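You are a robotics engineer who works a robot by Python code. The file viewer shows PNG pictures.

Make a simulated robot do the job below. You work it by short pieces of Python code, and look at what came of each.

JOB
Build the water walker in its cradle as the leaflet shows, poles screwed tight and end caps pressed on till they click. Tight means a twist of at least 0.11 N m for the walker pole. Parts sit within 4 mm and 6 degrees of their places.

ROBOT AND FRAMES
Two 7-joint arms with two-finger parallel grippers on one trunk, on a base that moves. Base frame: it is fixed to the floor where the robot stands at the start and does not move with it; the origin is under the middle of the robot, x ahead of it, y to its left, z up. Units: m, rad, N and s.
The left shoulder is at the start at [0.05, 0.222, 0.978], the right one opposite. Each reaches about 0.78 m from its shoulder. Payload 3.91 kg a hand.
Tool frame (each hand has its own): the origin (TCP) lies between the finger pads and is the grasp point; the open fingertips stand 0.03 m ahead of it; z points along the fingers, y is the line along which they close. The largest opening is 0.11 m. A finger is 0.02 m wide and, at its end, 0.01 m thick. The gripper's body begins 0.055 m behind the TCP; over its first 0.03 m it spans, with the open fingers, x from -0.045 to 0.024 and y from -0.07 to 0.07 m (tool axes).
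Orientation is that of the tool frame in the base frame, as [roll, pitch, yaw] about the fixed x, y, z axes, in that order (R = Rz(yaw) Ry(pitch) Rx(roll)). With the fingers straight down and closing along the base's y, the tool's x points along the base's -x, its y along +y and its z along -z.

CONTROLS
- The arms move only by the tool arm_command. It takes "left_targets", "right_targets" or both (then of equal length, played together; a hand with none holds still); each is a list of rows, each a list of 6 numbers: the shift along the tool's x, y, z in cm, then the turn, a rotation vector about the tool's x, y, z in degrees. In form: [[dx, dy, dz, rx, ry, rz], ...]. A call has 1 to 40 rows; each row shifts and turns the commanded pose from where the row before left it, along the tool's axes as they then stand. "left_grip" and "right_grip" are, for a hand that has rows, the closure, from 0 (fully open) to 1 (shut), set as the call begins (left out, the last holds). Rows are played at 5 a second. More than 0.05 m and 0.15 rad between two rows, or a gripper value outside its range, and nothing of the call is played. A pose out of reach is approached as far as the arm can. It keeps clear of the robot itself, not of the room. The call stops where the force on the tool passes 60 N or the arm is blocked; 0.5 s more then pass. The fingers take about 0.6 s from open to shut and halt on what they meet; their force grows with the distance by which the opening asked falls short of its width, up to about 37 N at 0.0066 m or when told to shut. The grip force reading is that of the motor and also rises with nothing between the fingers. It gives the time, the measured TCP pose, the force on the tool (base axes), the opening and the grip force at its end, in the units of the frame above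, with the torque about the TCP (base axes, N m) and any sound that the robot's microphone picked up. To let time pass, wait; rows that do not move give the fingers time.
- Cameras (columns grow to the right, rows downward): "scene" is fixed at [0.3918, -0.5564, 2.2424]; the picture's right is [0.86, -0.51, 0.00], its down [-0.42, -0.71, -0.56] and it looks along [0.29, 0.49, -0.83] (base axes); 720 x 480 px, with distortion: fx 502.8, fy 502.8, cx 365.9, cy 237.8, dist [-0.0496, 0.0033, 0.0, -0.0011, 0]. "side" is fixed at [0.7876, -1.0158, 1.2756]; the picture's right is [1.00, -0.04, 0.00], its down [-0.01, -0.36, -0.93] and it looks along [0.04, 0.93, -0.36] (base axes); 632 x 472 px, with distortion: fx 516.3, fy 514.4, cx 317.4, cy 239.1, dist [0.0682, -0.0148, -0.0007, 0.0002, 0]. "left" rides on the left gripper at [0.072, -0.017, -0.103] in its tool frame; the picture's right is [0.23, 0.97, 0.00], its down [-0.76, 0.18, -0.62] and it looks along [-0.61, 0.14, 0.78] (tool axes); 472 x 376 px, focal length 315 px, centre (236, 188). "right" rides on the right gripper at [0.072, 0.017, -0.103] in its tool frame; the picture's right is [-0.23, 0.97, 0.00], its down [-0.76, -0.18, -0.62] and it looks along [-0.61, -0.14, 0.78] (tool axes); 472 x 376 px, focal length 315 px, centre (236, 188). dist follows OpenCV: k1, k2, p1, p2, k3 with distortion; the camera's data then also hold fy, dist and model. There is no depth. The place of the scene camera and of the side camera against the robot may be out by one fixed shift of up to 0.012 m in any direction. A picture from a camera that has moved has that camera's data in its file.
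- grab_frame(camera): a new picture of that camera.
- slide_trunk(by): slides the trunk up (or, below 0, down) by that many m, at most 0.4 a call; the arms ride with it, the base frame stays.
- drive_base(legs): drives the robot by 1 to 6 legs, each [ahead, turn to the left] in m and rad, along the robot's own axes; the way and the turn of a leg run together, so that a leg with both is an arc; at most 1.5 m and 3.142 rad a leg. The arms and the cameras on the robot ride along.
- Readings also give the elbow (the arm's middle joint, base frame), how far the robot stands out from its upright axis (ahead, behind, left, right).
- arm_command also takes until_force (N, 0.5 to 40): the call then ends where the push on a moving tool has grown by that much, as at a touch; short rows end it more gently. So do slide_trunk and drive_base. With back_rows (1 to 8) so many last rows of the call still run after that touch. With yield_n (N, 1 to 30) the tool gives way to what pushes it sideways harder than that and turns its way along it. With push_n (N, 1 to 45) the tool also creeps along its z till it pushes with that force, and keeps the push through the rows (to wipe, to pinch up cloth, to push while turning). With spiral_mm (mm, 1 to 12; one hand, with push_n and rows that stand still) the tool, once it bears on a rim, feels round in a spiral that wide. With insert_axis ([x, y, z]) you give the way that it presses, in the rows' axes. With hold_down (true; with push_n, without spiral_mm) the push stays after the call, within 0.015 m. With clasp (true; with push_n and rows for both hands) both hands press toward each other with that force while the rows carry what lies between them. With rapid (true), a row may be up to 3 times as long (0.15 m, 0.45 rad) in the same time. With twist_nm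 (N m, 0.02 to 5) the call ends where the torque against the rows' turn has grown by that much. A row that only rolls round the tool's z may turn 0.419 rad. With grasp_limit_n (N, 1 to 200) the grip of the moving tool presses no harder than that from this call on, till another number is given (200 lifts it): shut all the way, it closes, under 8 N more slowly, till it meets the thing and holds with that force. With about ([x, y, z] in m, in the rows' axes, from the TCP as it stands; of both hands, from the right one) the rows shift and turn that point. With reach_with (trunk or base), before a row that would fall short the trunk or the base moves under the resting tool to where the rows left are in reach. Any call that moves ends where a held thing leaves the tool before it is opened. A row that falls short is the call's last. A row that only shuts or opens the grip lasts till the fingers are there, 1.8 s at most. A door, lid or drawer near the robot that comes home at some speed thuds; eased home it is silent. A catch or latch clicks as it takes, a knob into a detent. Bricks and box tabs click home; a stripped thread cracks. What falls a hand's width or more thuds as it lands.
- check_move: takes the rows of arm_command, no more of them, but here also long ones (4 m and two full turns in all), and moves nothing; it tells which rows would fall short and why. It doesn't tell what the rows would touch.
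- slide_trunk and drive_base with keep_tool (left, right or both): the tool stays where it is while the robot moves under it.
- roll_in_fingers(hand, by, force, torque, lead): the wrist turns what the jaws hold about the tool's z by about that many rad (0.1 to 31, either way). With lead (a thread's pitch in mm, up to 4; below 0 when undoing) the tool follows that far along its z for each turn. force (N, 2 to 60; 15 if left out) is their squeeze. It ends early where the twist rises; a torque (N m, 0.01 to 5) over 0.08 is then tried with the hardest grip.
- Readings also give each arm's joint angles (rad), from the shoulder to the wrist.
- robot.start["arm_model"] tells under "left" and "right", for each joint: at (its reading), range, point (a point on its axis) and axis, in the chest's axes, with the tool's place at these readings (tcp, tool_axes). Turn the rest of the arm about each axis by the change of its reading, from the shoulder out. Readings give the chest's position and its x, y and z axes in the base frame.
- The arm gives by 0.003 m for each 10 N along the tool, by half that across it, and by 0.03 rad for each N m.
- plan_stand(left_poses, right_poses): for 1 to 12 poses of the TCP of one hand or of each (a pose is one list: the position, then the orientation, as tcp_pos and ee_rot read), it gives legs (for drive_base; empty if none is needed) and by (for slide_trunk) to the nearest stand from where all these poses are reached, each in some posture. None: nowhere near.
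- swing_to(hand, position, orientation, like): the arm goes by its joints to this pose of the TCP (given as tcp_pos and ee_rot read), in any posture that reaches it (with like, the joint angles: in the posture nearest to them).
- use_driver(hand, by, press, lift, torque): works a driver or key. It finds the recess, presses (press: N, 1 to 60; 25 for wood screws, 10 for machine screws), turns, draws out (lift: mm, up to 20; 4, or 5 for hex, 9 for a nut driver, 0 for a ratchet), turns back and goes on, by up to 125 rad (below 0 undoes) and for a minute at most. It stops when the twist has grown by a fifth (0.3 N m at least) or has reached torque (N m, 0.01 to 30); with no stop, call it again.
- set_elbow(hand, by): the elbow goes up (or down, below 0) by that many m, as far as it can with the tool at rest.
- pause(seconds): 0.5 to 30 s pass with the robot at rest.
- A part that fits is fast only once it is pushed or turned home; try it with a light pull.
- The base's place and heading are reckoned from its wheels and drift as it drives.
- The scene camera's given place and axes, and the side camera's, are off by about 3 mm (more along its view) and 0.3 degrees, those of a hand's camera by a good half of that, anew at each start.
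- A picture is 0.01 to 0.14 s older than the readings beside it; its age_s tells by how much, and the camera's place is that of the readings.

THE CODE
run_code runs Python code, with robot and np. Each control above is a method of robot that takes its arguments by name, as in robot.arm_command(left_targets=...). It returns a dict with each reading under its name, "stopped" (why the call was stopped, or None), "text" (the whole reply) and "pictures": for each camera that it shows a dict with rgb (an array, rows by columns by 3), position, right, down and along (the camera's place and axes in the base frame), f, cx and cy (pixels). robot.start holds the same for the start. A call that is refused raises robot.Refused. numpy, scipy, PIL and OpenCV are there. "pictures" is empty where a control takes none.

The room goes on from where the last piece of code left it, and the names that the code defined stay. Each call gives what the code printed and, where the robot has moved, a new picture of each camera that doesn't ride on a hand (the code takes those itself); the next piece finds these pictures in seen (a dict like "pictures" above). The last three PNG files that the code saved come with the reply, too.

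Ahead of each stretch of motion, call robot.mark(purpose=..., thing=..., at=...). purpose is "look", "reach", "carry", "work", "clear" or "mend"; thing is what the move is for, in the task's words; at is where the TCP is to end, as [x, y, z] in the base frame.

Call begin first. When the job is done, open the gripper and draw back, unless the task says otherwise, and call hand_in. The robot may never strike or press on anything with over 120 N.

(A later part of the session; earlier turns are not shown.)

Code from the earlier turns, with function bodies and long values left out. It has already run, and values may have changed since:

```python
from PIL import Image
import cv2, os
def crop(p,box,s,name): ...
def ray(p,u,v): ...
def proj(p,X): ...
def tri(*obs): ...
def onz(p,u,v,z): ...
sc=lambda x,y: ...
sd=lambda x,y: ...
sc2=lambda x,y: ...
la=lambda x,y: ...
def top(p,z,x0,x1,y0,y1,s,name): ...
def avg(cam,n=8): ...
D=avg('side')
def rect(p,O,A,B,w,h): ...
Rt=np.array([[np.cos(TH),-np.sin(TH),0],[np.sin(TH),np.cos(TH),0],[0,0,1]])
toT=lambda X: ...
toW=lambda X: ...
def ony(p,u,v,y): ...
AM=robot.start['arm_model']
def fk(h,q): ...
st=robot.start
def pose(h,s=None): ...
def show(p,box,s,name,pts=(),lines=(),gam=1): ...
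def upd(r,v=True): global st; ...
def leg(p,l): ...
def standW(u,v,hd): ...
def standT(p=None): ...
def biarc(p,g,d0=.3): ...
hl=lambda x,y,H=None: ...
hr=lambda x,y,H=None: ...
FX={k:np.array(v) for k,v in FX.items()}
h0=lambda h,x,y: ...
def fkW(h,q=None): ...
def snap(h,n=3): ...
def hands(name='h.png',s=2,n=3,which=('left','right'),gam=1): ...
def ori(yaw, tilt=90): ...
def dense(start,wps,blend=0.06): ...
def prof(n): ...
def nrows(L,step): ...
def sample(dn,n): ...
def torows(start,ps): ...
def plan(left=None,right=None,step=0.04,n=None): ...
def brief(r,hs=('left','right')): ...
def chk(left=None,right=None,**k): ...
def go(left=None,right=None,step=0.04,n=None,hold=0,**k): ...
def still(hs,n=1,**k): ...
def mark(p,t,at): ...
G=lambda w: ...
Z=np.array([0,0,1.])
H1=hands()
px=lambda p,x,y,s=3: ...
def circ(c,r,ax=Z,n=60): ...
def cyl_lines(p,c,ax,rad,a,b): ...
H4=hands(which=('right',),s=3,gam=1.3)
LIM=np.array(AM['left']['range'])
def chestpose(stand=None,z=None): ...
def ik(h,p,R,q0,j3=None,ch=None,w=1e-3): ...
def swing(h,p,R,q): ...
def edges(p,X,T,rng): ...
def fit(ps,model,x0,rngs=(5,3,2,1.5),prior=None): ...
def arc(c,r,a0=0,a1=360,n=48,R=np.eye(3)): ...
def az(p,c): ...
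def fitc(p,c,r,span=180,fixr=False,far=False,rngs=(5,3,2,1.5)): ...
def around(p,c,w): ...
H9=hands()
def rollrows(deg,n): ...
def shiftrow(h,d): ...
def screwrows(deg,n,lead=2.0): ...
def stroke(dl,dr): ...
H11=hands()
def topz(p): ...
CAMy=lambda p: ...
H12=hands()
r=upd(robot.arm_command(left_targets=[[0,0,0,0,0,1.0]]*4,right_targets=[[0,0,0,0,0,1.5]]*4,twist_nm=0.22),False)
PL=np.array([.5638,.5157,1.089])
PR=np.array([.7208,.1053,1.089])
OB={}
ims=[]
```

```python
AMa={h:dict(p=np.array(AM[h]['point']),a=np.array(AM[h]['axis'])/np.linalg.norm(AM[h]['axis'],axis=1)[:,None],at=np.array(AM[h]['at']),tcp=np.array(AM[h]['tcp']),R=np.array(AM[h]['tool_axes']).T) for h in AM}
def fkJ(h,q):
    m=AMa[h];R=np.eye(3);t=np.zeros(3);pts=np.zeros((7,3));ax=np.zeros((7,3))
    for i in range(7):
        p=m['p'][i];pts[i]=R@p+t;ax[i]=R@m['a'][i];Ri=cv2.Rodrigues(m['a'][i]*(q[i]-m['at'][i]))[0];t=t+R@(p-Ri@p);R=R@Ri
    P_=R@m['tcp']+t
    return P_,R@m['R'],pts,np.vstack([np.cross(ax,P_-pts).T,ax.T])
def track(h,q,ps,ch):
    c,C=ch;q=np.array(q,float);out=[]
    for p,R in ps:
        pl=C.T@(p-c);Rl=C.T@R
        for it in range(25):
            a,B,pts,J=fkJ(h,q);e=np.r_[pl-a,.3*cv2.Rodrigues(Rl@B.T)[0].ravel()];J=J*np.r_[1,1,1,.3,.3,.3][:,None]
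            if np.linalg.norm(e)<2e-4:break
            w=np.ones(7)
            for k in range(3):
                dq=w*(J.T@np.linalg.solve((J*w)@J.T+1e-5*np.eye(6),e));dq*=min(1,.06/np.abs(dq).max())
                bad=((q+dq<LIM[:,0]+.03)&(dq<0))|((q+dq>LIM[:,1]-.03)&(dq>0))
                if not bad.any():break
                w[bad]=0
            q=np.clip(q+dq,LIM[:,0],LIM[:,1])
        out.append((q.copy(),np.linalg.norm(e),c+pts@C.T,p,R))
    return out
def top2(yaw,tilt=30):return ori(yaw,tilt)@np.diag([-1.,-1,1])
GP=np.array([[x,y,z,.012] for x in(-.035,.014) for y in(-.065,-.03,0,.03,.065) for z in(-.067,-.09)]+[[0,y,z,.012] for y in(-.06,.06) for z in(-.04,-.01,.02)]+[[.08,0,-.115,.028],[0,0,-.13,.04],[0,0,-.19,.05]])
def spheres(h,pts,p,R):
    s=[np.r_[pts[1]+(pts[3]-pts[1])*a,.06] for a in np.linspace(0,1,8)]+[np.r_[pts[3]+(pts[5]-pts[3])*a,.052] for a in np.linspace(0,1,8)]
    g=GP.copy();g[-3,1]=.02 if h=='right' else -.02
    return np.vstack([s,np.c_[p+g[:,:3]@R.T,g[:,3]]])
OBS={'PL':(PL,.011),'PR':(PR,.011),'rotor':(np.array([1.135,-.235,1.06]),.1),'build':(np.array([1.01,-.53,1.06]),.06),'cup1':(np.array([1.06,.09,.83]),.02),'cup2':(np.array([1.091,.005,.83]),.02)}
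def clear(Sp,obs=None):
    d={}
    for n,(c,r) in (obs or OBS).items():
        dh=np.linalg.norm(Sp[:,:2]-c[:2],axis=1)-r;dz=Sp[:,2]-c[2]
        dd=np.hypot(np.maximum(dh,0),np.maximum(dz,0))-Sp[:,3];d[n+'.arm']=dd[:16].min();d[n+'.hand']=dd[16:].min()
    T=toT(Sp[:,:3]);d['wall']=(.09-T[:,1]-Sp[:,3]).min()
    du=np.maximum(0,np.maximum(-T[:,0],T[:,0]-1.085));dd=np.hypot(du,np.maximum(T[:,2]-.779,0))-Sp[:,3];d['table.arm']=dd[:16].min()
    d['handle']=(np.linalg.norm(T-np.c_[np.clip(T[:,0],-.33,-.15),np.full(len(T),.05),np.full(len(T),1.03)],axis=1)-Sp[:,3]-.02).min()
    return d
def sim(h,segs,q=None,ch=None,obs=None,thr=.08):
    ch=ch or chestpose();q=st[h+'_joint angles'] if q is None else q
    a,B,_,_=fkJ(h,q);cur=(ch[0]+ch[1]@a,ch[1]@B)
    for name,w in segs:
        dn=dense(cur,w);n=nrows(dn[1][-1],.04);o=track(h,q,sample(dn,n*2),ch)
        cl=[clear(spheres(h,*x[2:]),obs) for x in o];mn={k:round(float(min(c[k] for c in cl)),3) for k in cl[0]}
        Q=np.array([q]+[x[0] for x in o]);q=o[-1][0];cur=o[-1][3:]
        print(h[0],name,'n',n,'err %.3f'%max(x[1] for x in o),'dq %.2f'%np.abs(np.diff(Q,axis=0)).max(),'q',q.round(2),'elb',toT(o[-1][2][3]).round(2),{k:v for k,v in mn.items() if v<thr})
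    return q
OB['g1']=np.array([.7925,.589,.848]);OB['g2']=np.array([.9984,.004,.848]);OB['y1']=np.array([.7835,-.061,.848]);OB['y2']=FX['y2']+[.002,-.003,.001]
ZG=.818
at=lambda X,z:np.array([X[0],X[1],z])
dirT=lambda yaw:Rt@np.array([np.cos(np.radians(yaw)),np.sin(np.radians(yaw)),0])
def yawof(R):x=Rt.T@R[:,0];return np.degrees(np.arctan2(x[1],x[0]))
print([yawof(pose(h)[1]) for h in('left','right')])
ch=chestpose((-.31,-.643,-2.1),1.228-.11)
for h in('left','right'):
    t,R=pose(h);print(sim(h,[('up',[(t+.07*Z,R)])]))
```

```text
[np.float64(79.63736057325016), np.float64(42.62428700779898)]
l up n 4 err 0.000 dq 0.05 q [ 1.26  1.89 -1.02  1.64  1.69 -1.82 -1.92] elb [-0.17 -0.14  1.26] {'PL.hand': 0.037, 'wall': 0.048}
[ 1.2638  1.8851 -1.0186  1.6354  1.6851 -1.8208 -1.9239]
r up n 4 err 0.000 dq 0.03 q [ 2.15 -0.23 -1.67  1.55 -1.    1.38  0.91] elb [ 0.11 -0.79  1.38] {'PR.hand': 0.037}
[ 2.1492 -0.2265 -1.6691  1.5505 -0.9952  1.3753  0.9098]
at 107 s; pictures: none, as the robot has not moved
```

```python
ZT=1.089+.04+.02
def pickplace(O_,P_,y0,y1,zend,via_in=(),via_out=(),tl=30):
    g=at(O_,ZG);d=dirT(y0)
    return [('pre',list(via_in)+[(g-.06*d+.06*Z,top2(y0,tl))]),('grasp',[(g,)]),
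            ('carry',[(g+.1*Z,)]+list(via_out)+[(at(P_,ZT),top2(y1,tl))]),('down',[(at(P_,zend),)]),('back',[(at(P_,zend+.03)-.09*dirT(y1),)])]
tl_,Rl_=pose('left');tr_,Rr_=pose('right')
print('near')
sim('left',pickplace(OB['g1'],PL,55,50,.891,[(tl_+.08*Z,Rl_,.02),(toW([.24,-.14,1.15]),top2(65,60))],[(toW([.25,-.1,1.16]),top2(55))]));
sim('right',pickplace(OB['g2'],PR,20,45,.891,[(tr_+.08*Z,Rr_,.02),(toW([.2,-.68,1.15]),top2(30,60))],[(toW([.25,-.62,1.16]),top2(30))]));
for u,dz in((-.29,.10),(-.31,.12)):
  print('far',u,dz);ch=chestpose((u,-.643,-2.1),1.228-dz)
  q=sim('left',pickplace(OB['g1'],PL,45,35,.891,[(toW([.03,-.22,1.05]),top2(50,65)),(toW([.2,-.22,.98]),top2(45,40))],[(toW([.25,-.13,1.16]),top2(45))]),[1.26,1.885,-1.02,1.635,1.685,-1.82,-1.92],ch)
  q=sim('left',pickplace(OB['y1'],PL,-40,35,.961,[(toW([.03,-.3,.93]),top2(10)),(toW([-.0,-.52,.92]),top2(-30))],[(toW([.02,-.6,1.0]),top2(-35)),(toW([.02,-.42,1.12]),top2(-10)),(toW([.1,-.2,1.16]),top2(25))]),q,ch)
  q=sim('right',pickplace(OB['g2'],PR,20,40,.891,[(toW([.05,-.68,1.03]),top2(30,60))],[(toW([.25,-.62,1.16]),top2(30))]),[2.149,-.2265,-1.669,1.55,-.995,1.375,.91],ch)
  q=sim('right',pickplace(OB['y2'],PR,-10,40,.961,[(toW([.05,-.8,.95]),top2(15))],[(toW([.12,-.7,1.16]),top2(30))]),q,ch)
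```

```text
near
l pre n 19 err 0.000 dq 0.06 q [ 0.73  1.17 -1.35  1.56  0.06 -1.21 -1.12] elb [-0.01 -0.16  1.13] {'PL.arm': 0.067, 'PL.hand': 0.031, 'wall': 0.048}
l grasp n 4 err 0.000 dq 0.10 q [ 0.73  0.97 -1.37  1.08  0.02 -0.92 -1.1 ] elb [ 0.02 -0.2   1.09] {'PL.arm': 0.067}
l carry n 16 err 0.000 dq 0.08 q [ 1.17  2.37 -1.34  2.38  0.64 -0.9  -1.68] elb [-0.29 -0.2   1.31] {'PL.arm': 0.05, 'PL.hand': 0.05}
l down n 10 err 0.000 dq 0.08 q [ 1.53  1.84 -2.53  1.99 -0.37 -1.02 -0.81] elb [-0.17 -0.13  1.21] {'PL.hand': 0.024}
l back n 4 err 0.000 dq 0.07 q [ 1.4   2.   -2.54  2.32 -0.51 -1.22 -0.85] elb [-0.22 -0.15  1.23] {'PL.hand': 0.027}
r pre n 20 err 0.087 dq 0.30 q [ 1.72  0.01 -2.51  1.9  -2.79  1.12  2.31] elb [ 0.17 -0.87  1.26] {'PR.hand': 0.033}
r grasp n 4 err 0.083 dq 0.09 q [ 1.51 -0.04 -2.51  1.46 -2.79  0.87  2.19] elb [ 0.17 -0.86  1.19] {'cup1.hand': 0.06, 'cup2.hand': 0.022}
r carry n 17 err 0.083 dq 0.19 q [ 2.03 -0.05 -1.71  2.3  -2.44  1.26  1.89] elb [ 0.14 -0.85  1.36] {'PR.hand': 0.044, 'cup1.hand': 0.06, 'cup2.hand': 0.022}
r down n 10 err 0.059 dq 0.23 q [ 1.59 -0.36 -2.29  1.96 -2.83  1.24  2.13] elb [ 0.15 -0.76  1.22] {'PR.arm': 0.075, 'PR.hand': 0.024}
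r back n 4 err 0.060 dq 0.07 q [ 1.64 -0.36 -2.28  2.3  -2.83  1.54  2.26] elb [ 0.15 -0.76  1.23] {'PR.arm': 0.078, 'PR.hand': 0.027}
far -0.29 0.1
l pre n 20 err 0.000 dq 0.08 q [ 0.97  1.08 -1.22  1.36  0.24 -1.03 -1.6 ] elb [-0.09 -0.17  1.05] {'PL.hand': 0.036, 'wall': 0.047}
l grasp n 4 err 0.000 dq 0.11 q [ 0.99  0.84 -1.24  0.8   0.21 -0.7  -1.64] elb [-0.04 -0.22  1.02] {'PL.arm': 0.073}
l carry n 16 err 0.000 dq 0.07 q [ 1.45  1.92 -1.07  2.01  1.04 -1.14 -2.31] elb [-0.3  -0.13  1.15] {'PL.arm': 0.06, 'PL.hand': 0.051}
l down n 10 err 0.000 dq 0.07 q [ 1.43  1.84 -1.97  1.97  0.05 -0.71 -1.38] elb [-0.28 -0.13  1.13] {'PL.hand': 0.024}
l back n 4 err 0.000 dq 0.07 q [ 1.39  2.11 -1.94  2.33  0.   -0.81 -1.43] elb [-0.36 -0.15  1.15] {'PL.hand': 0.027}
l pre n 20 err 0.126 dq 1.20 q [-0.05  0.3  -0.69  2.36  0.06 -1.09 -2.97] elb [-0.23 -0.35  0.84] {'PL.hand': 0.069, 'PR.hand': 0.019}
l grasp n 4 err 0.000 dq 0.07 q [ 0.04  0.21 -0.73  2.03  0.03 -0.88 -2.97] elb [-0.2  -0.38  0.83] {'PR.hand': 0.047, 'table.arm': 0.078}
l carry n 27 err 0.110 dq 0.57 q [ 2.27  1.86 -1.68  2.01  0.93 -1.36 -2.46] elb [-0.27 -0.13  1.08] {'PL.hand': 0.043, 'PR.arm': 0.076, 'PR.hand': 0.022}
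l down n 8 err 0.000 dq 0.05 q [ 2.16  2.07 -2.19  2.06  0.47 -0.9  -2.14] elb [-0.32 -0.15  1.05] {'PL.hand': 0.024}
l back n 4 err 0.000 dq 0.07 q [ 2.05  2.33 -1.99  2.41  0.54 -1.04 -2.23] elb [-0.39 -0.19  1.03] {'PL.hand': 0.027}
r pre n 18 err 0.014 dq 0.52 q [ 1.01  0.57 -1.32  1.7  -2.82  0.83  1.  ] elb [-0.04 -1.02  0.98] {'PR.hand': 0.057}
r grasp n 4 err 0.018 dq 0.09 q [ 0.88  0.34 -1.16  1.27 -2.82  0.61  0.75] elb [-0.03 -0.95  0.94] {'cup1.hand': 0.06, 'cup2.hand': 0.022}
r carry n 17 err 0.018 dq 0.14 q [ 1.66  0.08 -1.24  1.95 -2.31  1.39  1.13] elb [ 0.05 -0.88  1.16] {'PR.hand': 0.045, 'cup1.hand': 0.06, 'cup2.hand': 0.022}
r down n 10 err 0.016 dq 0.52 q [ 1.93 -0.26 -2.32  1.9  -2.83  0.96  2.29] elb [ 0.02 -0.78  1.22] {'PR.hand': 0.024}
r back n 4 err 0.017 dq 0.13 q [ 2.2  -0.32 -2.34  2.28 -2.83  1.15  2.6 ] elb [-0.   -0.78  1.27] {'PR.hand': 0.027}
r pre n 18 err 0.072 dq 1.34 q [-0.46  0.65  0.34  2.25 -2.76  0.85  0.42] elb [-0.34 -1.05  0.91] {'PR.hand': 0.068, 'build.hand': 0.033}
r grasp n 4 err 0.000 dq 0.07 q [-0.22  0.62  0.13  1.93 -2.83  0.7   0.38] elb [-0.29 -1.04  0.89] {'build.hand': 0.008}
r carry n 23 err 0.000 dq 0.07 q [ 1.25 -0.15 -0.91  1.95 -2.62  1.7   0.76] elb [ 0.03 -0.82  1.05] {'PR.hand': 0.042, 'build.hand': 0.008}
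r down n 8 err 0.000 dq 0.11 q [ 1.3   0.13 -1.6   2.   -2.83  1.22  1.29] elb [ 0.04 -0.9   1.05] {'PR.hand': 0.024}
r back n 4 err 0.000 dq 0.08 q [ 1.32  0.25 -1.58  2.37 -2.82  1.46  1.36] elb [ 0.03 -0.93  1.06] {'PR.hand': 0.027}
far -0.31 0.12
l pre n 20 err 0.000 dq 0.08 q [ 1.01  1.03 -1.17  1.29  0.27 -1.03 -1.69] elb [-0.1  -0.18  1.03] {'PL.hand': 0.048, 'wall': 0.047}
l grasp n 4 err 0.000 dq 0.12 q [ 1.04  0.78 -1.2   0.7   0.24 -0.69 -1.76] elb [-0.05 -0.23  1.  ] {'PL.arm': 0.078}
l carry n 16 err 0.000 dq 0.07 q [ 1.45  1.81 -1.    1.93  1.03 -1.22 -2.35] elb [-0.29 -0.13  1.13] {'PL.arm': 0.065, 'PL.hand': 0.051}
l down n 10 err 0.000 dq 0.07 q [ 1.32  1.8  -1.8   1.95  0.16 -0.73 -1.45] elb [-0.29 -0.13  1.12] {'PL.hand': 0.024}
l back n 4 err 0.000 dq 0.07 q [ 1.3   2.06 -1.79  2.32  0.12 -0.84 -1.46] elb [-0.36 -0.15  1.14] {'PL.hand': 0.027}
l pre n 20 err 0.086 dq 0.63 q [ 0.6   0.65 -1.21  2.35  0.07 -1.1  -2.27] elb [-0.1  -0.26  0.91] {'PL.hand': 0.069, 'PR.hand': 0.019}
l grasp n 4 err 0.000 dq 0.07 q [ 0.6   0.5  -1.25  2.02 -0.   -0.91 -2.28] elb [-0.09 -0.3   0.89] {'PR.arm': 0.076, 'PR.hand': 0.047}
l carry n 27 err 0.096 dq 0.35 q [ 2.3   1.77 -1.7   1.93  0.94 -1.38 -2.46] elb [-0.27 -0.13  1.08] {'PL.hand': 0.043, 'PR.arm': 0.073, 'PR.hand': 0.022}
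l down n 8 err 0.000 dq 0.04 q [ 2.14  1.97 -2.15  2.03  0.52 -0.93 -2.11] elb [-0.32 -0.14  1.04] {'PL.hand': 0.024}
l back n 4 err 0.000 dq 0.07 q [ 2.08  2.23 -1.95  2.38  0.59 -1.11 -2.21] elb [-0.38 -0.17  1.02] {'PL.hand': 0.027}
r pre n 18 err 0.001 dq 0.36 q [ 1.09  0.55 -1.38  1.66 -2.83  0.82  1.05] elb [-0.04 -1.01  0.99] {'PR.hand': 0.051}
r grasp n 4 err 0.006 dq 0.09 q [ 1.04  0.33 -1.36  1.22 -2.83  0.59  0.95] elb [-0.02 -0.95  0.96] {'cup1.hand': 0.06, 'cup2.hand': 0.022}
r carry n 17 err 0.005 dq 0.13 q [ 1.73  0.1  -1.25  1.86 -2.23  1.32  1.09] elb [ 0.02 -0.89  1.16] {'PR.hand': 0.045, 'cup1.hand': 0.06, 'cup2.hand': 0.022}
r down n 10 err 0.009 dq 0.30 q [ 1.78 -0.06 -2.15  1.88 -2.83  0.94  1.97] elb [ 0.02 -0.84  1.17] {'PR.hand': 0.024}
r back n 4 err 0.012 dq 0.08 q [ 1.92  0.04 -2.15  2.27 -2.83  1.16  2.09] elb [ 0.01 -0.86  1.21] {'PR.hand': 0.027}
r pre n 18 err 0.057 dq 0.45 q [-0.41  0.86  0.26  2.23 -2.78  0.87  0.64] elb [-0.34 -1.09  0.93] {'PR.hand': 0.067, 'build.hand': 0.033}
r grasp n 4 err 0.000 dq 0.06 q [-0.14  0.71  0.06  1.91 -2.83  0.75  0.47] elb [-0.29 -1.06  0.88] {'build.hand': 0.008}
r carry n 23 err 0.000 dq 0.06 q [ 1.33 -0.13 -0.89  1.86 -2.55  1.65  0.74] elb [ 0.02 -0.82  1.05] {'PR.hand': 0.042, 'build.hand': 0.008}
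r down n 8 err 0.000 dq 0.06 q [ 1.09  0.11 -1.35  1.96 -2.83  1.27  0.99] elb [-0.   -0.89  0.98] {'PR.hand': 0.024}
r back n 4 err 0.000 dq 0.08 q [ 1.09  0.23 -1.32  2.33 -2.8   1.51  1.06] elb [-0.01 -0.93  0.98] {'PR.hand': 0.027}
at 107 s; pictures: none, as the robot has not moved
```

```python
def simswing(h,q0,q1,ch=None,obs=None,thr=.08):
    c,C=ch or chestpose();o=[]
    for s in np.linspace(0,1,31):
        a,B,pts,_=fkJ(h,np.array(q0)+(np.array(q1)-q0)*s);o.append((c+pts@C.T,c+C@a,C@B))
    T=np.array([x[1] for x in o]);d=T[-1]-T[0];d/=np.linalg.norm(d)
    cl=[clear(spheres(h,*x),obs) for x in o];mn={k:round(float(min(c[k] for c in cl)),3) for k in cl[0]}
    print('swing dev %.3f sink %.3f'%(np.linalg.norm(np.cross(T-T[0],d),axis=1).max(),min(T[0,2],T[-1,2])-T[:,2].min()),np.round(q1,2),{k:v for k,v in mn.items() if v<thr});return T
qup=np.array([2.19,-.22,-1.64,1.52,-.96,1.43,.89])
for yaw,tl,zz,j3 in((30,30,1.18,-1.3),(30,45,1.18,-1.3),(30,30,1.05,-1.0),(30,30,.92,-1.0)):
    g=at(OB['g2'],zz)-.05*dirT(yaw);q,e=ik('right',g,top2(yaw,tl),[1.5,.2,j3,1.8,.4,-1,-2],j3);print(e)
    T=simswing('right',qup,q)
    q=sim('right',pickplace(OB['g2'],PR,25,55,.891,[],[(toW([.25,-.62,1.16]),top2(35))]),q)
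ch=chestpose((-.33,-.642,-2.1))
q=sim('right',pickplace(OB['y2'],PR,-25,40,.961,[(toW([.03,-.8,.97]),top2(15))],[(toW([.15,-.7,1.16]),top2(20))]),q,ch)
q=sim('left',pickplace(OB['y1'],PL,-40,40,.961,[(toW([.0,-.3,.96]),top2(10)),(toW([-.0,-.52,.94]),top2(-30))],[(toW([.11,-.68,1.17]),top2(-40)),(toW([.16,-.4,1.17]),top2(0))]),[1.45,1.9,-2.5,2.1,-.4,-1.1,-.85],ch)
```

```text
3.969274108534805e-06
swing dev 0.192 sink 0.000 [ 1.49  0.81 -1.3   2.25  0.82 -1.12 -2.14] {'PR.hand': 0.044}
r pre n 11 err 0.000 dq 0.06 q [ 0.76  0.69 -1.54  1.9  -0.26 -0.81 -1.75] elb [ 0.03 -1.05  1.05] {'build.arm': 0.06}
r grasp n 4 err 0.000 dq 0.08 q [ 0.74  0.48 -1.52  1.5  -0.34 -0.62 -1.68] elb [ 0.05 -1.    1.03] {'cup1.hand': 0.065, 'cup2.hand': 0.017}
r carry n 18 err 0.000 dq 0.06 q [ 1.43  0.07 -1.43  2.33  0.57 -1.4  -1.9 ] elb [ 0.17 -0.88  1.19] {'PR.hand': 0.042, 'build.arm': 0.075, 'cup1.hand': 0.065, 'cup2.hand': 0.017}
r down n 10 err 0.000 dq 0.06 q [ 0.94  0.16 -1.98  1.95 -0.25 -0.99 -1.72] elb [ 0.11 -0.91  1.05] {'PR.hand': 0.024}
r back n 4 err 0.000 dq 0.07 q [ 0.94  0.38 -2.07  2.29 -0.38 -1.14 -1.75] elb [ 0.09 -0.97  1.05] {'PR.hand': 0.027}
5.962948165876319e-06
swing dev 0.226 sink 0.000 [ 1.61  0.72 -1.3   2.1   1.16 -1.28 -2.28] {'PR.hand': 0.045}
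r pre n 11 err 0.000 dq 0.08 q [ 0.78  0.7  -1.56  1.9  -0.26 -0.81 -1.73] elb [ 0.03 -1.05  1.06] {'build.arm': 0.061}
r grasp n 4 err 0.000 dq 0.08 q [ 0.75  0.48 -1.54  1.5  -0.34 -0.62 -1.66] elb [ 0.05 -1.    1.03] {'cup1.hand': 0.065, 'cup2.hand': 0.017}
r carry n 18 err 0.000 dq 0.06 q [ 1.45  0.07 -1.44  2.33  0.58 -1.39 -1.89] elb [ 0.17 -0.88  1.19] {'PR.hand': 0.042, 'build.arm': 0.075, 'cup1.hand': 0.065, 'cup2.hand': 0.017}
r down n 10 err 0.000 dq 0.06 q [ 0.96  0.16 -1.99  1.95 -0.25 -0.99 -1.71] elb [ 0.11 -0.91  1.05] {'PR.hand': 0.024}
r back n 4 err 0.000 dq 0.07 q [ 0.95  0.37 -2.09  2.29 -0.38 -1.15 -1.73] elb [ 0.09 -0.97  1.06] {'PR.hand': 0.027}
3.0736191439612233e-06
swing dev 0.171 sink 0.000 [ 0.76  0.71 -1.    2.22  0.4  -1.07 -2.38] {'PR.hand': 0.034, 'build.arm': 0.072}
r pre n 8 err 0.000 dq 0.04 q [ 0.38  0.61 -1.07  1.9  -0.15 -0.74 -2.21] elb [-0.03 -1.03  1.  ] {'build.arm': 0.074}
r grasp n 4 err 0.000 dq 0.08 q [ 0.44  0.4  -1.08  1.5  -0.21 -0.54 -2.19] elb [-0.   -0.98  0.98] {'cup1.hand': 0.065, 'cup2.hand': 0.017}
r carry n 18 err 0.000 dq 0.06 q [ 1.03 -0.03 -1.22  2.33  0.43 -1.6  -2.27] elb [ 0.13 -0.85  1.08] {'PR.hand': 0.042, 'cup1.hand': 0.065, 'cup2.hand': 0.017}
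r down n 10 err 0.000 dq 0.04 q [ 0.61  0.25 -1.67  1.95 -0.24 -0.9  -2.14] elb [ 0.04 -0.93  0.99] {'PR.hand': 0.024}
r back n 4 err 0.000 dq 0.07 q [ 0.55  0.5  -1.73  2.29 -0.34 -1.   -2.15] elb [ 0.01 -1.    1.  ] {'PR.hand': 0.027}
5.46178164621509e-06
swing dev 0.149 sink 0.000 [ 0.44  0.64 -1.    1.98  0.1  -0.75 -2.42] {'PR.hand': 0.028}
r pre n 4 err 0.000 dq 0.04 q [ 0.3   0.57 -0.96  1.9  -0.12 -0.73 -2.33] elb [-0.05 -1.02  0.98] {}
r grasp n 4 err 0.000 dq 0.08 q [ 0.38  0.37 -0.98  1.5  -0.17 -0.53 -2.32] elb [-0.02 -0.97  0.97] {'cup1.hand': 0.065, 'cup2.hand': 0.017}
r carry n 18 err 0.000 dq 0.06 q [ 0.94 -0.07 -1.18  2.33  0.38 -1.64 -2.37] elb [ 0.12 -0.84  1.06] {'PR.hand': 0.042, 'cup1.hand': 0.065, 'cup2.hand': 0.017}
r down n 10 err 0.000 dq 0.05 q [ 0.53  0.25 -1.59  1.95 -0.22 -0.88 -2.24] elb [ 0.02 -0.93  0.97] {'PR.hand': 0.024}
r back n 4 err 0.000 dq 0.07 q [ 0.46  0.51 -1.64  2.29 -0.33 -0.98 -2.24] elb [-0.02 -1.    0.99] {'PR.hand': 0.027}
r pre n 20 err 0.000 dq 0.04 q [ 0.38  1.15 -1.08  1.92 -0.27 -1.05 -1.35] elb [-0.24 -1.13  1.1 ] {'build.hand': 0.053}
r grasp n 4 err 0.000 dq 0.08 q [ 0.44  0.95 -1.1   1.51 -0.33 -0.83 -1.33] elb [-0.21 -1.1   1.06] {'rotor.hand': 0.073, 'build.hand': 0.009}
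r carry n 24 err 0.000 dq 0.06 q [ 1.23  0.08 -1.22  1.91  0.5  -1.33 -2.22] elb [-0.   -0.88  1.14] {'PR.hand': 0.041, 'rotor.hand': 0.071, 'build.hand': 0.009}
r down n 8 err 0.000 dq 0.03 q [ 0.9   0.15 -1.48  1.74  0.07 -0.97 -2.11] elb [-0.06 -0.9   1.04] {'PR.hand': 0.024}
r back n 4 err 0.000 dq 0.08 q [ 0.85  0.35 -1.49  2.15  0.02 -1.18 -2.08] elb [-0.07 -0.96  1.04] {'PR.hand': 0.027}
l pre n 23 err 0.012 dq 0.13 q [ 0.64  0.65 -1.5   1.99 -0.27 -0.77 -1.94] elb [-0.12 -0.26  1.03] {'PR.hand': 0.019}
l grasp n 4 err 0.000 dq 0.08 q [ 0.63  0.44 -1.48  1.6  -0.33 -0.6  -1.88] elb [-0.1  -0.32  1.  ] {'PR.arm': 0.078, 'PR.hand': 0.047}
l carry n 30 err 0.000 dq 0.06 q [ 1.15  1.82 -1.17  2.    0.68 -0.99 -1.88] elb [-0.31 -0.13  1.26] {'PL.hand': 0.042, 'PR.arm': 0.069, 'PR.hand': 0.047}
l down n 8 err 0.000 dq 0.05 q [ 0.97  1.61 -1.59  1.82  0.04 -0.83 -1.2 ] elb [-0.25 -0.12  1.22] {'PL.hand': 0.024}
l back n 4 err 0.000 dq 0.08 q [ 0.94  1.8  -1.63  2.22 -0.03 -1.03 -1.13] elb [-0.3  -0.13  1.26] {'PL.hand': 0.027}
at 107 s; pictures: none, as the robot has not moved
```

```python
def jpath(h,q0,q1,n=12):
    return [fkW(h,np.array(q0)+(np.array(q1)-q0)*s)[:2] for s in np.linspace(0,1,n+1)[1:]]
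tl_,Rl_=pose('left');tr_,Rr_=pose('right')
qup=track('right',st['right_joint angles'],[(tr_+.04*Z,Rr_),(tr_+.08*Z,Rr_)],chestpose())[-1][0]
pre=lambda O_,y,back=.06,up=.06:at(O_,ZG+up)-back*dirT(y)
for j3 in(-1.0,-1.3,-1.6):
    q,e=ik('right',at(OB['g2'],1.0)-.06*dirT(25),top2(25),[1.5,.2,j3,1.8,.4,-1,-2],j3)
    wR=[(tr_+.08*Z,Rr_,.02)]+jpath('right',qup,q)+[(pre(OB['g2'],20),top2(20))]
    sim('right',[('flip',wR)])
    wL=[(tl_+.08*Z,Rl_,.02),(toW([.24,-.15,1.15]),top2(65,60)),(pre(OB['g1'],55),top2(55))]
    chk(left=wL,right=wR)
    rows=plan(right=wR,n=28)['right_targets']+torows(wR[-1],[(at(OB['g2'],ZG),top2(20)),(toW([.25,-.62,1.16]),top2(35)),(at(PR,ZT),top2(55)),(at(PR,.891),top2(55)),(at(PR,.891),top2(0))])
    print(robot.check_move(right_targets=rows)['text'])
```

```text
r flip n 43 err 0.000 dq 0.12 q [ 1.44  0.38 -2.4   1.91 -0.22 -1.11 -0.93] elb [ 0.15 -0.98  1.18] {'PR.hand': 0.021}
Traceback (most recent call last):
  File "code41", line 12, in <module>
    chk(left=wL,right=wR)
    ~~~^^^^^^^^^^^^^^^^^^
  File "code13", line 74, in chk
    a=plan(left,right,**k);print(len(list(a.values())[0]),robot.check_move(**a)['text'])
                                                          ~~~~~~~~~~~~~~~~^^^^^
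Refused: the rows must be a list of 1 to 40 entries
at 107 s; pictures: none, as the robot has not moved
```

```python
import time
t0=time.time();res=[];ch=chestpose();tgt=(pre(OB['g2'],20),top2(20))
for u,v,z in((.2,-.58,1.15),(.23,-.6,1.1),(.22,-.58,1.05),(.24,-.62,1.0)):
  for yaw in(60,70,80,90):
    for tl in(10,20,30,40):
        w=[(tr_+.08*Z,Rr_,.02),(toW([.19,-.54,1.16]),top2((43+yaw)/2,(90+tl)/2)),(toW([u,v,z]),top2(yaw,tl),.05),tgt]
        dn=dense(pose('right'),w);n=nrows(dn[1][-1],.04);o=track('right',st['right_joint angles'],sample(dn,n*2),ch)
        Q=np.array([x[0] for x in o]);res.append((n,round(np.abs(np.diff(Q,axis=0)).max(),2),round(max(x[1] for x in o),3),(u,v,z,yaw,tl),Q[-1].round(2),w))
print(time.time()-t0)
good=[r for r in res if r[4][5]<0 and r[2]<.002]
for r in sorted(good,key=lambda r:r[0]+20*r[1])[:12]:print(r[:5])
```

```text
3.7468883991241455
(28, np.float64(0.24), np.float64(0.0), (0.24, -0.62, 1.0, 90, 20), array([ 1.42,  0.4 , -2.37,  1.91, -0.23, -1.11, -0.97]))
(29, np.float64(0.23), np.float64(0.0), (0.22, -0.58, 1.05, 90, 10), array([ 1.41,  0.41, -2.37,  1.91, -0.23, -1.1 , -0.98]))
(29, np.float64(0.24), np.float64(0.0), (0.23, -0.6, 1.1, 90, 10), array([ 1.42,  0.4 , -2.38,  1.91, -0.23, -1.11, -0.97]))
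(29, np.float64(0.28), np.float64(0.0), (0.2, -0.58, 1.15, 90, 10), array([ 1.51,  0.31, -2.5 ,  1.91, -0.2 , -1.13, -0.83]))
(29, np.float64(0.4), np.float64(0.0), (0.24, -0.62, 1.0, 90, 10), array([ 1.21,  0.55, -2.1 ,  1.91, -0.26, -1.05, -1.23]))
at 107 s; pictures: none, as the robot has not moved
```

```python
qup=track('right',st['right_joint angles'],[(tr_+.045*Z,Rr_),(tr_+.09*Z,Rr_)],chestpose())[-1][0]
for u,v,zz,yaw,tl,j3 in((.28,-.70,1.16,45,25,-1.3),(.28,-.66,1.16,50,25,-1.3),(.3,-.64,1.16,50,25,-1.3),(.3,-.64,1.16,50,25,-1.1),(.3,-.64,1.16,40,30,-1.1),(.3,-.6,1.16,55,20,-1.2)):
    q,e=ik('right',toW([u,v,zz]),top2(yaw,tl),[1.5,.2,j3,1.8,.4,-1,-2],j3);T=simswing('right',qup,q);print('  len',np.linalg.norm(np.diff(T,axis=0),axis=1).sum(),toT(T).max(0))
```

```text
swing dev 0.170 sink 0.000 [ 1.37  0.87 -1.3   2.24  0.84 -0.8  -2.37] {'PR.hand': 0.039}
  len 0.5721417179233512 [ 0.2863 -0.4671  1.3291]
swing dev 0.170 sink 0.000 [ 1.37  0.74 -1.3   2.17  0.87 -0.79 -2.43] {'PR.hand': 0.038}
  len 0.5657141589885163 [ 0.2843 -0.457   1.3287]
swing dev 0.176 sink 0.000 [ 1.37  0.65 -1.3   2.07  0.87 -0.8  -2.45] {'PR.hand': 0.038}
  len 0.5788954453687799 [ 0.3025 -0.4467  1.3308]
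swing dev 0.200 sink 0.000 [ 1.19  0.59 -1.1   2.07  0.87 -0.92 -2.59] {'PR.hand': 0.038}
  len 0.6419545894505441 [ 0.3061 -0.4385  1.3558]
swing dev 0.210 sink 0.000 [ 1.22  0.5  -1.1   2.09  0.74 -1.18 -2.39] {'PR.hand': 0.037}
  len 0.6715622195561839 [ 0.3068 -0.423   1.3612]
swing dev 0.181 sink 0.000 [ 1.23  0.53 -1.2   2.01  0.81 -0.75 -2.57] {'PR.hand': 0.036}
  len 0.5840985267154464 [ 0.3013 -0.4366  1.3345]
at 107 s; pictures: none, as the robot has not moved
```

```python
def worst(h,p,R,c,ch=None):
    cc,C=ch or chestpose();S_=cc+C@AMa[h]['p'][1];W=p-.19*R[:,2];d=np.linalg.norm(W-S_);a=(W-S_)/d;l1,l2=.2983,.2887
    x=(d*d+l1*l1-l2*l2)/(2*d);E=circ(S_+a*x,np.sqrt(max(l1*l1-x*x,0)),a)
    s=np.linspace(0,1,10)[:,None,None];X=np.concatenate([S_+(E-S_)*s,E+(W-E)*s]).reshape(-1,3)
    return (np.hypot(np.linalg.norm(X[:,:2]-c[:2],axis=1),np.maximum(0,X[:,2]-c[2]))).min()-.071
for y in(55,65):print(worst('left',pre(OB['g1'],y),top2(y),PL),worst('left',at(OB['g1'],ZG),top2(y),PL))
wL=[(tl_+.085*Z,Rl_,.02),(toW([.24,-.15,1.16]),top2(68,60)),(pre(OB['g1'],60),top2(60))]
sim('left',[('pre',wL)]);chk(left=wL)
```

```text
0.05771775302809028 0.06152673467704027
0.06448397514981634 0.07644841886074287
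l pre n 19 err 0.000 dq 0.07 q [ 0.74  1.11 -1.33  1.52  0.1  -1.3  -1.13] elb [ 0.   -0.17  1.12] {'PL.arm': 0.069, 'PL.hand': 0.037, 'wall': 0.048}
19 every row is in reach
at 107 s; pictures: scene, side
```

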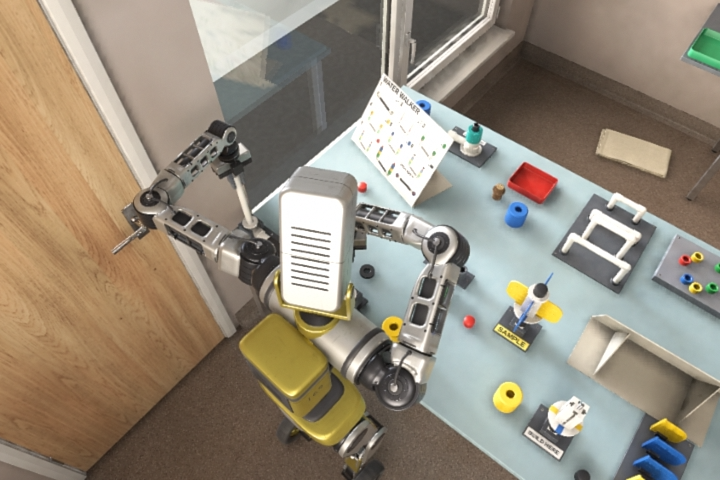

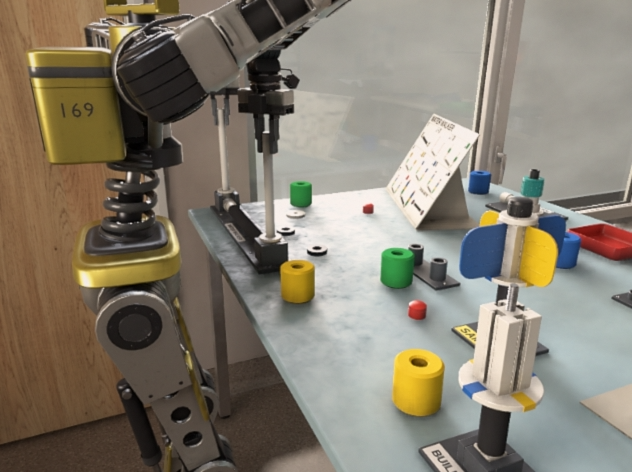

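```python
def go(left=None,right=None,step=0.04,n=None,hold=0,wait=0,**k):
    a=plan(left,right,step,n)
    for x in a:a[x]=[[0.]*6]*wait+a[x]+[[0.]*6]*hold
    r=upd(robot.arm_command(**a,**k),False);brief(r,[x.split('_')[0] for x in a]);return r
mark('clear','walker poles',tr_+.09*Z)
r=go(left=[(tl_+.085*Z,Rl_)],right=[(tr_+.09*Z,Rr_)],wait=2,left_grip=G(.10),right_grip=G(.10))
assert not r['stopped']
mark('reach','green float',at(OB['g2'],ZG))
g=toW([.28,-.68,1.16]);q,e=ik('right',g,top2(45,27),[1.5,.2,-1.3,1.8,.4,-1,-2],-1.3)
r=swing('right',g,top2(45,27),q)
H14=hands()
```

```text
t 108.7 stopped: None chest z 1.2279
  >> left joints allow a turn about the tool's z of: [1.047, -4.887]
  >> right joints allow a turn about the tool's z of: [2.618, -4.014]
  left [0.5635 0.5163 1.1604] T [ 0.1015 -0.0675  1.1604] z [ 0.0019 -0.0017 -1.    ] F [0.0, -0.2, -0.1]  M [-0.01, -0.01, 0.03] w 0.1 0.1 
    q [1.248, 1.868, -0.951, 1.614, 1.684, -1.874, -1.929] elbT [-0.1654 -0.1324  1.2606]
  right [0.7191 0.1034 1.1677] T [ 0.1065 -0.5087  1.1677] z [ 0.0042  0.0046 -1.    ] F [0.4, 0.0, 0.6]  M [0.01, 0.02, -0.02] w 0.0999 0.1 
    q [2.173, -0.215, -1.635, 1.529, -0.972, 1.419, 0.904] elbT [ 0.1128 -0.7971  1.3902]
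t 112.9 stopped: None chest z 1.2281
  right [0.9408 0.002  1.1603] T [ 0.2802 -0.6798  1.1603] z [ 0.3786  0.8068 -0.4536] F [0.1, 0.1, 0.2]  M [0.0, -0.03, -0.02] w 0.0999 0.0 
    q [1.389, 0.782, -1.306, 2.218, 0.838, -0.874, -2.335] elbT [ 0.0874 -1.0731  1.1928]
at 113 s; pictures: scene, side, h.png
```

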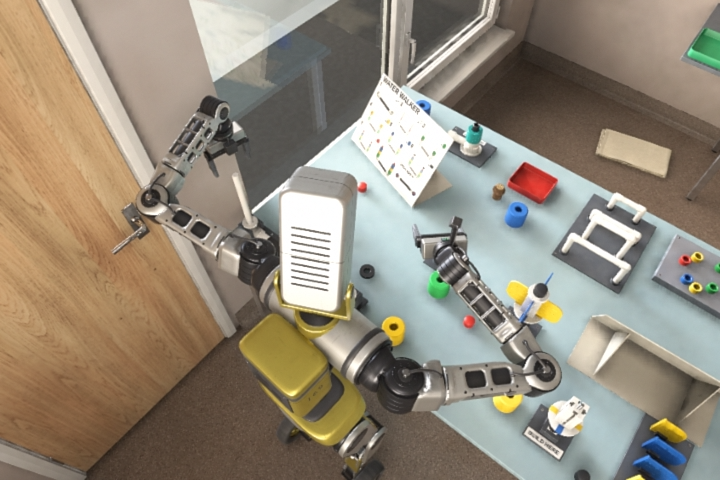

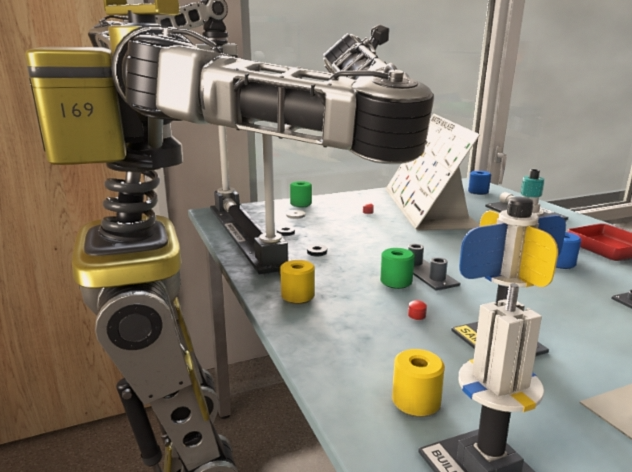

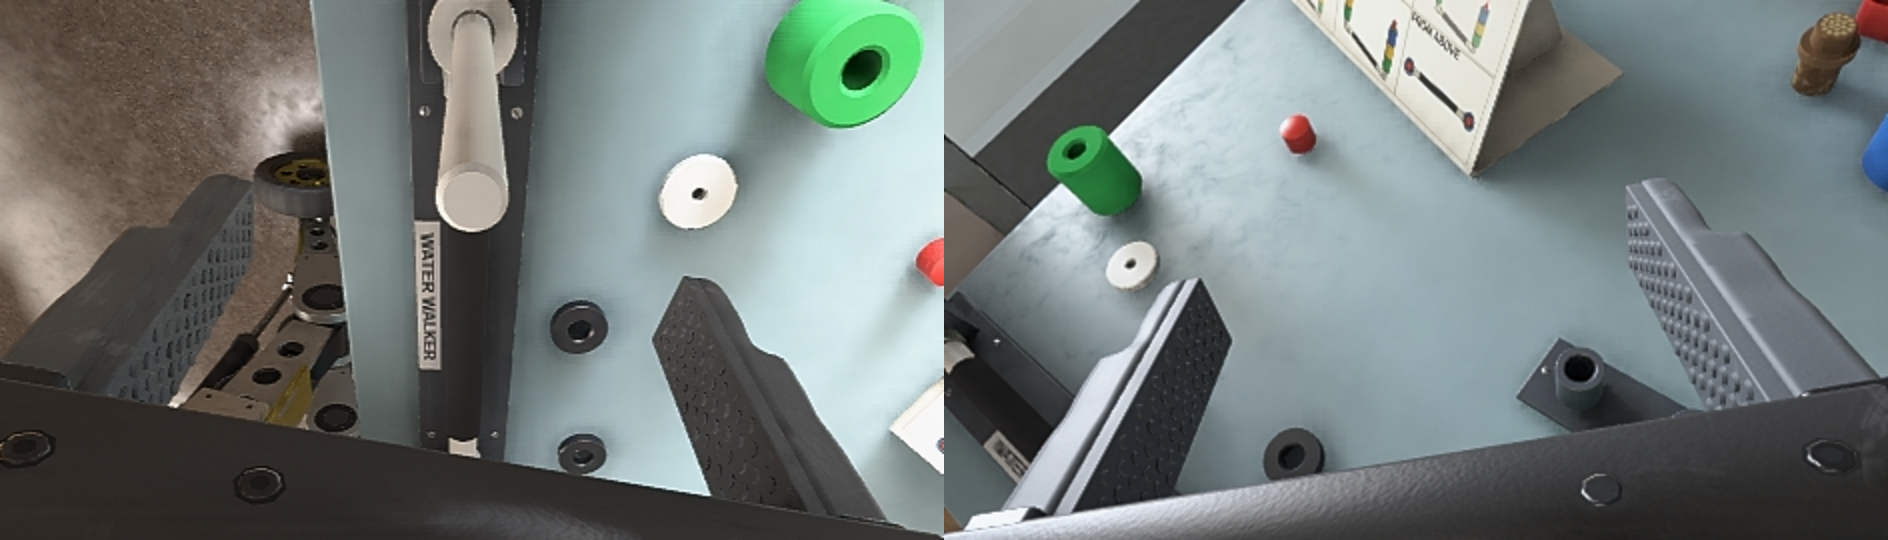

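```python
print('PL',onz(*hl(472,199,H14),1.089))
print('build',tri(sc2(662,1030),(D,513,286)),'rotor',tri(sc2(542,688),(D,520.5,199)))
OBS['y1']=(OB['y1'],.035);OBS['y2']=(OB['y2'],.035)
wL=[(toW([.24,-.15,1.16]),top2(68,60)),(pre(OB['g1'],60),top2(60))]
wR=[(pre(OB['g2'],20),top2(20))]
sim('left',[('pre',wL),('g',[(at(OB['g1'],ZG),)])]);sim('right',[('pre',wR),('g',[(at(OB['g2'],ZG),)])])
c=robot.check_move(**plan(wL,wR))['text'];print(c);assert c.startswith('every')
mark('reach','green floats',at(OB['g1'],ZG))
r=go(wL,wR);H15=hands()
```

```text
PL [0.5644 0.5162 1.089 ]
build (array([ 1.0159, -0.5232,  1.0285]), [0.0008, 0.0008]) rotor (array([ 1.1386, -0.2365,  1.0379]), [0.0022, 0.0022])
l pre n 17 err 0.000 dq 0.06 q [ 0.71  1.11 -1.28  1.52  0.09 -1.3  -1.14] elb [ 0.   -0.17  1.12] {'PL.arm': 0.069, 'PL.hand': 0.038, 'wall': 0.05}
l g n 4 err 0.000 dq 0.10 q [ 0.71  0.93 -1.3   1.04  0.04 -0.99 -1.13] elb [ 0.03 -0.2   1.08] {'PL.arm': 0.073}
r pre n 11 err 0.000 dq 0.07 q [ 0.65  0.64 -1.43  1.91 -0.28 -0.91 -1.8 ] elb [ 0.02 -1.04  1.03] {'build.arm': 0.061, 'y1.hand': 0.037}
r g n 4 err 0.000 dq 0.08 q [ 0.66  0.44 -1.42  1.5  -0.35 -0.7  -1.73] elb [ 0.04 -0.99  1.01] {'cup1.hand': 0.06, 'cup2.hand': 0.022, 'y1.arm': 0.038, 'y1.hand': 0.034}
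every row is in reach
t 116.8 stopped: None chest z 1.2275
  >> left joints allow a turn about the tool's z of: [2.094, -6.109]
  >> right joints allow a turn about the tool's z of: [2.967, -2.269]
  left [0.7801 0.53   0.8792] T [ 0.3098 -0.1287  0.8792] z [ 0.1515  0.8531 -0.4993] F [-0.5, 0.5, 0.7]  M [0.04, -0.03, -0.01] w 0.1 0.1 
    q [0.71, 1.114, -1.283, 1.525, 0.089, -1.299, -1.14] elbT [ 0.0017 -0.1695  1.1171]
  right [ 0.9535 -0.0328  0.877 ] T [ 0.2802 -0.7169  0.877 ] z [ 0.6627  0.5573 -0.5002] F [-0.1, -0.1, 0.2]  M [0.01, -0.01, 0.05] w 0.0999 0.1 
    q [0.66, 0.637, -1.433, 1.902, -0.276, -0.909, -1.799] elbT [ 0.0228 -1.038   1.0307]
at 117 s; pictures: scene, side, h.png
```

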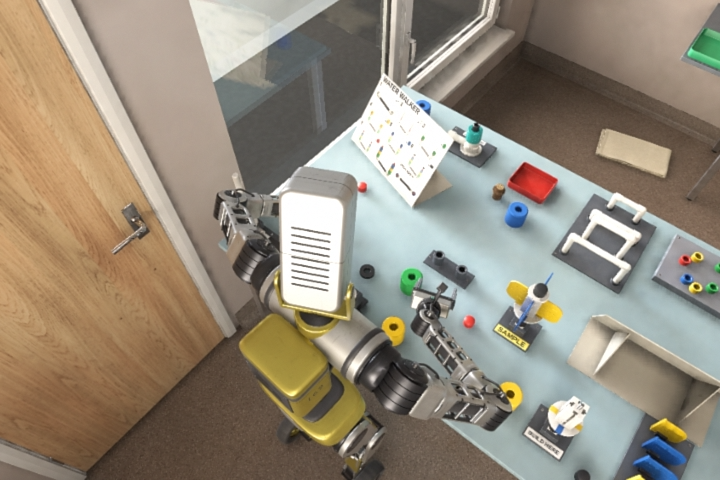

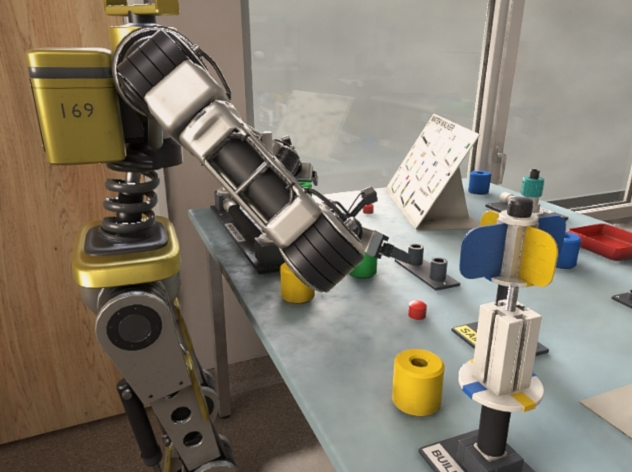

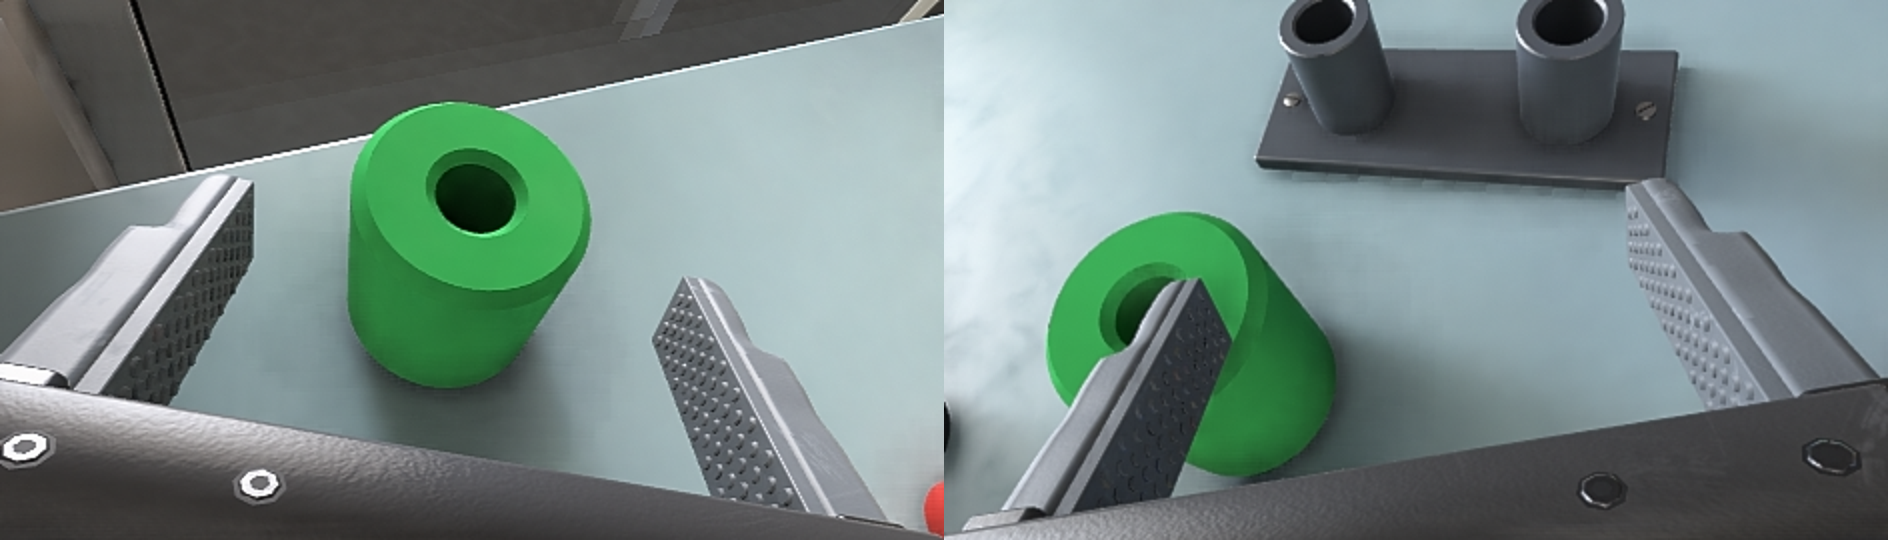

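```python
from scipy.spatial import ConvexHull
def handmask(p,h,w):
    m=np.zeros(p['rgb'].shape[:2],np.uint8);t,R=p['tcp'],p['R']
    boxes=[((-.011,.011),(s*(w/2-.001),s*(w/2+.011)),(.0,.031)) for s in(-1,1)]+[((-.011,.011),(s*(w/2-.001),s*(w/2+.015)),(-.055,.012)) for s in(-1,1)]+[((-.04,.0225),(-.075,.075),(-.0555,-.06))]
    for b in boxes:
        X=np.array([[x,y,z] for x in b[0] for y in b[1] for z in b[2]]);uv=proj(p,t+X@R.T)
        cv2.fillConvexPoly(m,cv2.convexHull(np.round(uv).astype(np.int32)),1)
    return cv2.dilate(m,np.ones((7,7),np.uint8))
_edges=edges
def edges(p,X,T,rng):
    E,nv,w=_edges(p,X,T,rng)
    if 'mask' in p:
        m=p['mask'];w=w*(1-m[np.clip(np.round(E[:,1]).astype(int),0,m.shape[0]-1),np.clip(np.round(E[:,0]).astype(int),0,m.shape[1]-1)])
    return E,nv,w
_snap=snap
def snap(h,n=3):
    p=_snap(h,n);p['mask']=handmask(p,h,st[h+'_grip_width']);return p
for h in H15:H15[h]['mask']=handmask(H15[h],h,.1)
FLOAT=dict(hull=[(.031,0),(.035,-.004),(.035,-.066),(.031,-.07)],rings=[(.031,0),(.0145,0),(.0115,-.003)],side=(.035,-.008,-.062))
def revmodel(shape,p,c,Rm=np.eye(3)):
    XT=[arc([0,0,z],r,0,355,72) for r,z in shape['hull']];X=np.vstack([a for a,b in XT]);T=np.vstack([b for a,b in XT])
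    k=ConvexHull(proj(p,c+X@Rm.T)).vertices
    if 'zmin' in shape:k=k[X[k,2]>shape['zmin']]
    Xs=[X[k]];Ts=[T[k]]
    for r,z in shape['rings']:a,b=arc([0,0,z],r,0,350,36);Xs.append(a);Ts.append(b)
    if shape.get('side'):
        r,a,b=shape['side']
        for Ln in cyl_lines(p,c,Rm[:,2],r,a,b):Xs.append((Ln-c)@Rm);Ts.append(np.tile(Z,(len(Ln),1)))
    return np.vstack(Xs),np.vstack(Ts)
def fitrev(p,shape,c,freez=False,tilt=False,rngs=((8,5),(3,2),(1.5,))):
    x=np.r_[c,0,0];pr=[1,1,.01 if freez else 1e-5]+[.05 if tilt else 1e-5]*2
    rm=lambda x:cv2.Rodrigues(np.array([x[3],x[4],0.]))[0]
    for rg in rngs:
        X,T=revmodel(shape,p,x[:3],rm(x));x,e=fit([p],lambda y,p:(y[:3]+X@rm(y).T,T@rm(y).T),x,rg,pr)
    p['fit']=p.get('fit',[])+[x[:3]+X@rm(x).T]
    return (x[:3],rm(x)[:,2],e) if tilt else (x[:3],e)
def showfit(H,name='h.png',s=2,gam=1):
    ims=[]
    for p in (H.values() if isinstance(H,dict) else H):
        im=show(p,(0,0,472,270),s,None,gam=gam)
        for X in p.pop('fit',[]):
            for u in (proj(p,X)+.5)*s-.5:cv2.circle(im,(int(u[0]*8),int(u[1]*8)),8,(255,0,255),-1,cv2.LINE_AA,3)
        ims.append(im)
    Image.fromarray(np.hstack(ims)).save(name)
for n,o in(('g1',hl(477,194,H15)),('g2',hr(1148,308,H15))):
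    c,e=fitrev(o[0],FLOAT,onz(*o,.848));print(n,c,e,c-OB[n]);o[0].pop('fit');c2,e=fitrev(o[0],FLOAT,c,True);print('  ',c2,e,toT(c2));OB[n]=c2
showfit(H15)
```

```text
g1 [0.7921 0.59   0.848 ] 0.24700766876633423 [-0.0004  0.001   0.    ]
   [0.792  0.5896 0.8486] 0.23804024690250203 [ 0.3413 -0.0768  0.8486]
g2 [0.9333 0.0534 0.848 ] 0.0054330321530504195 [-0.0651  0.0494 -0.    ]
   [0.9334 0.0538 0.8476] 0.004867181064110273 [ 0.2909 -0.6286  0.8476]
at 117 s; pictures: h.png
```

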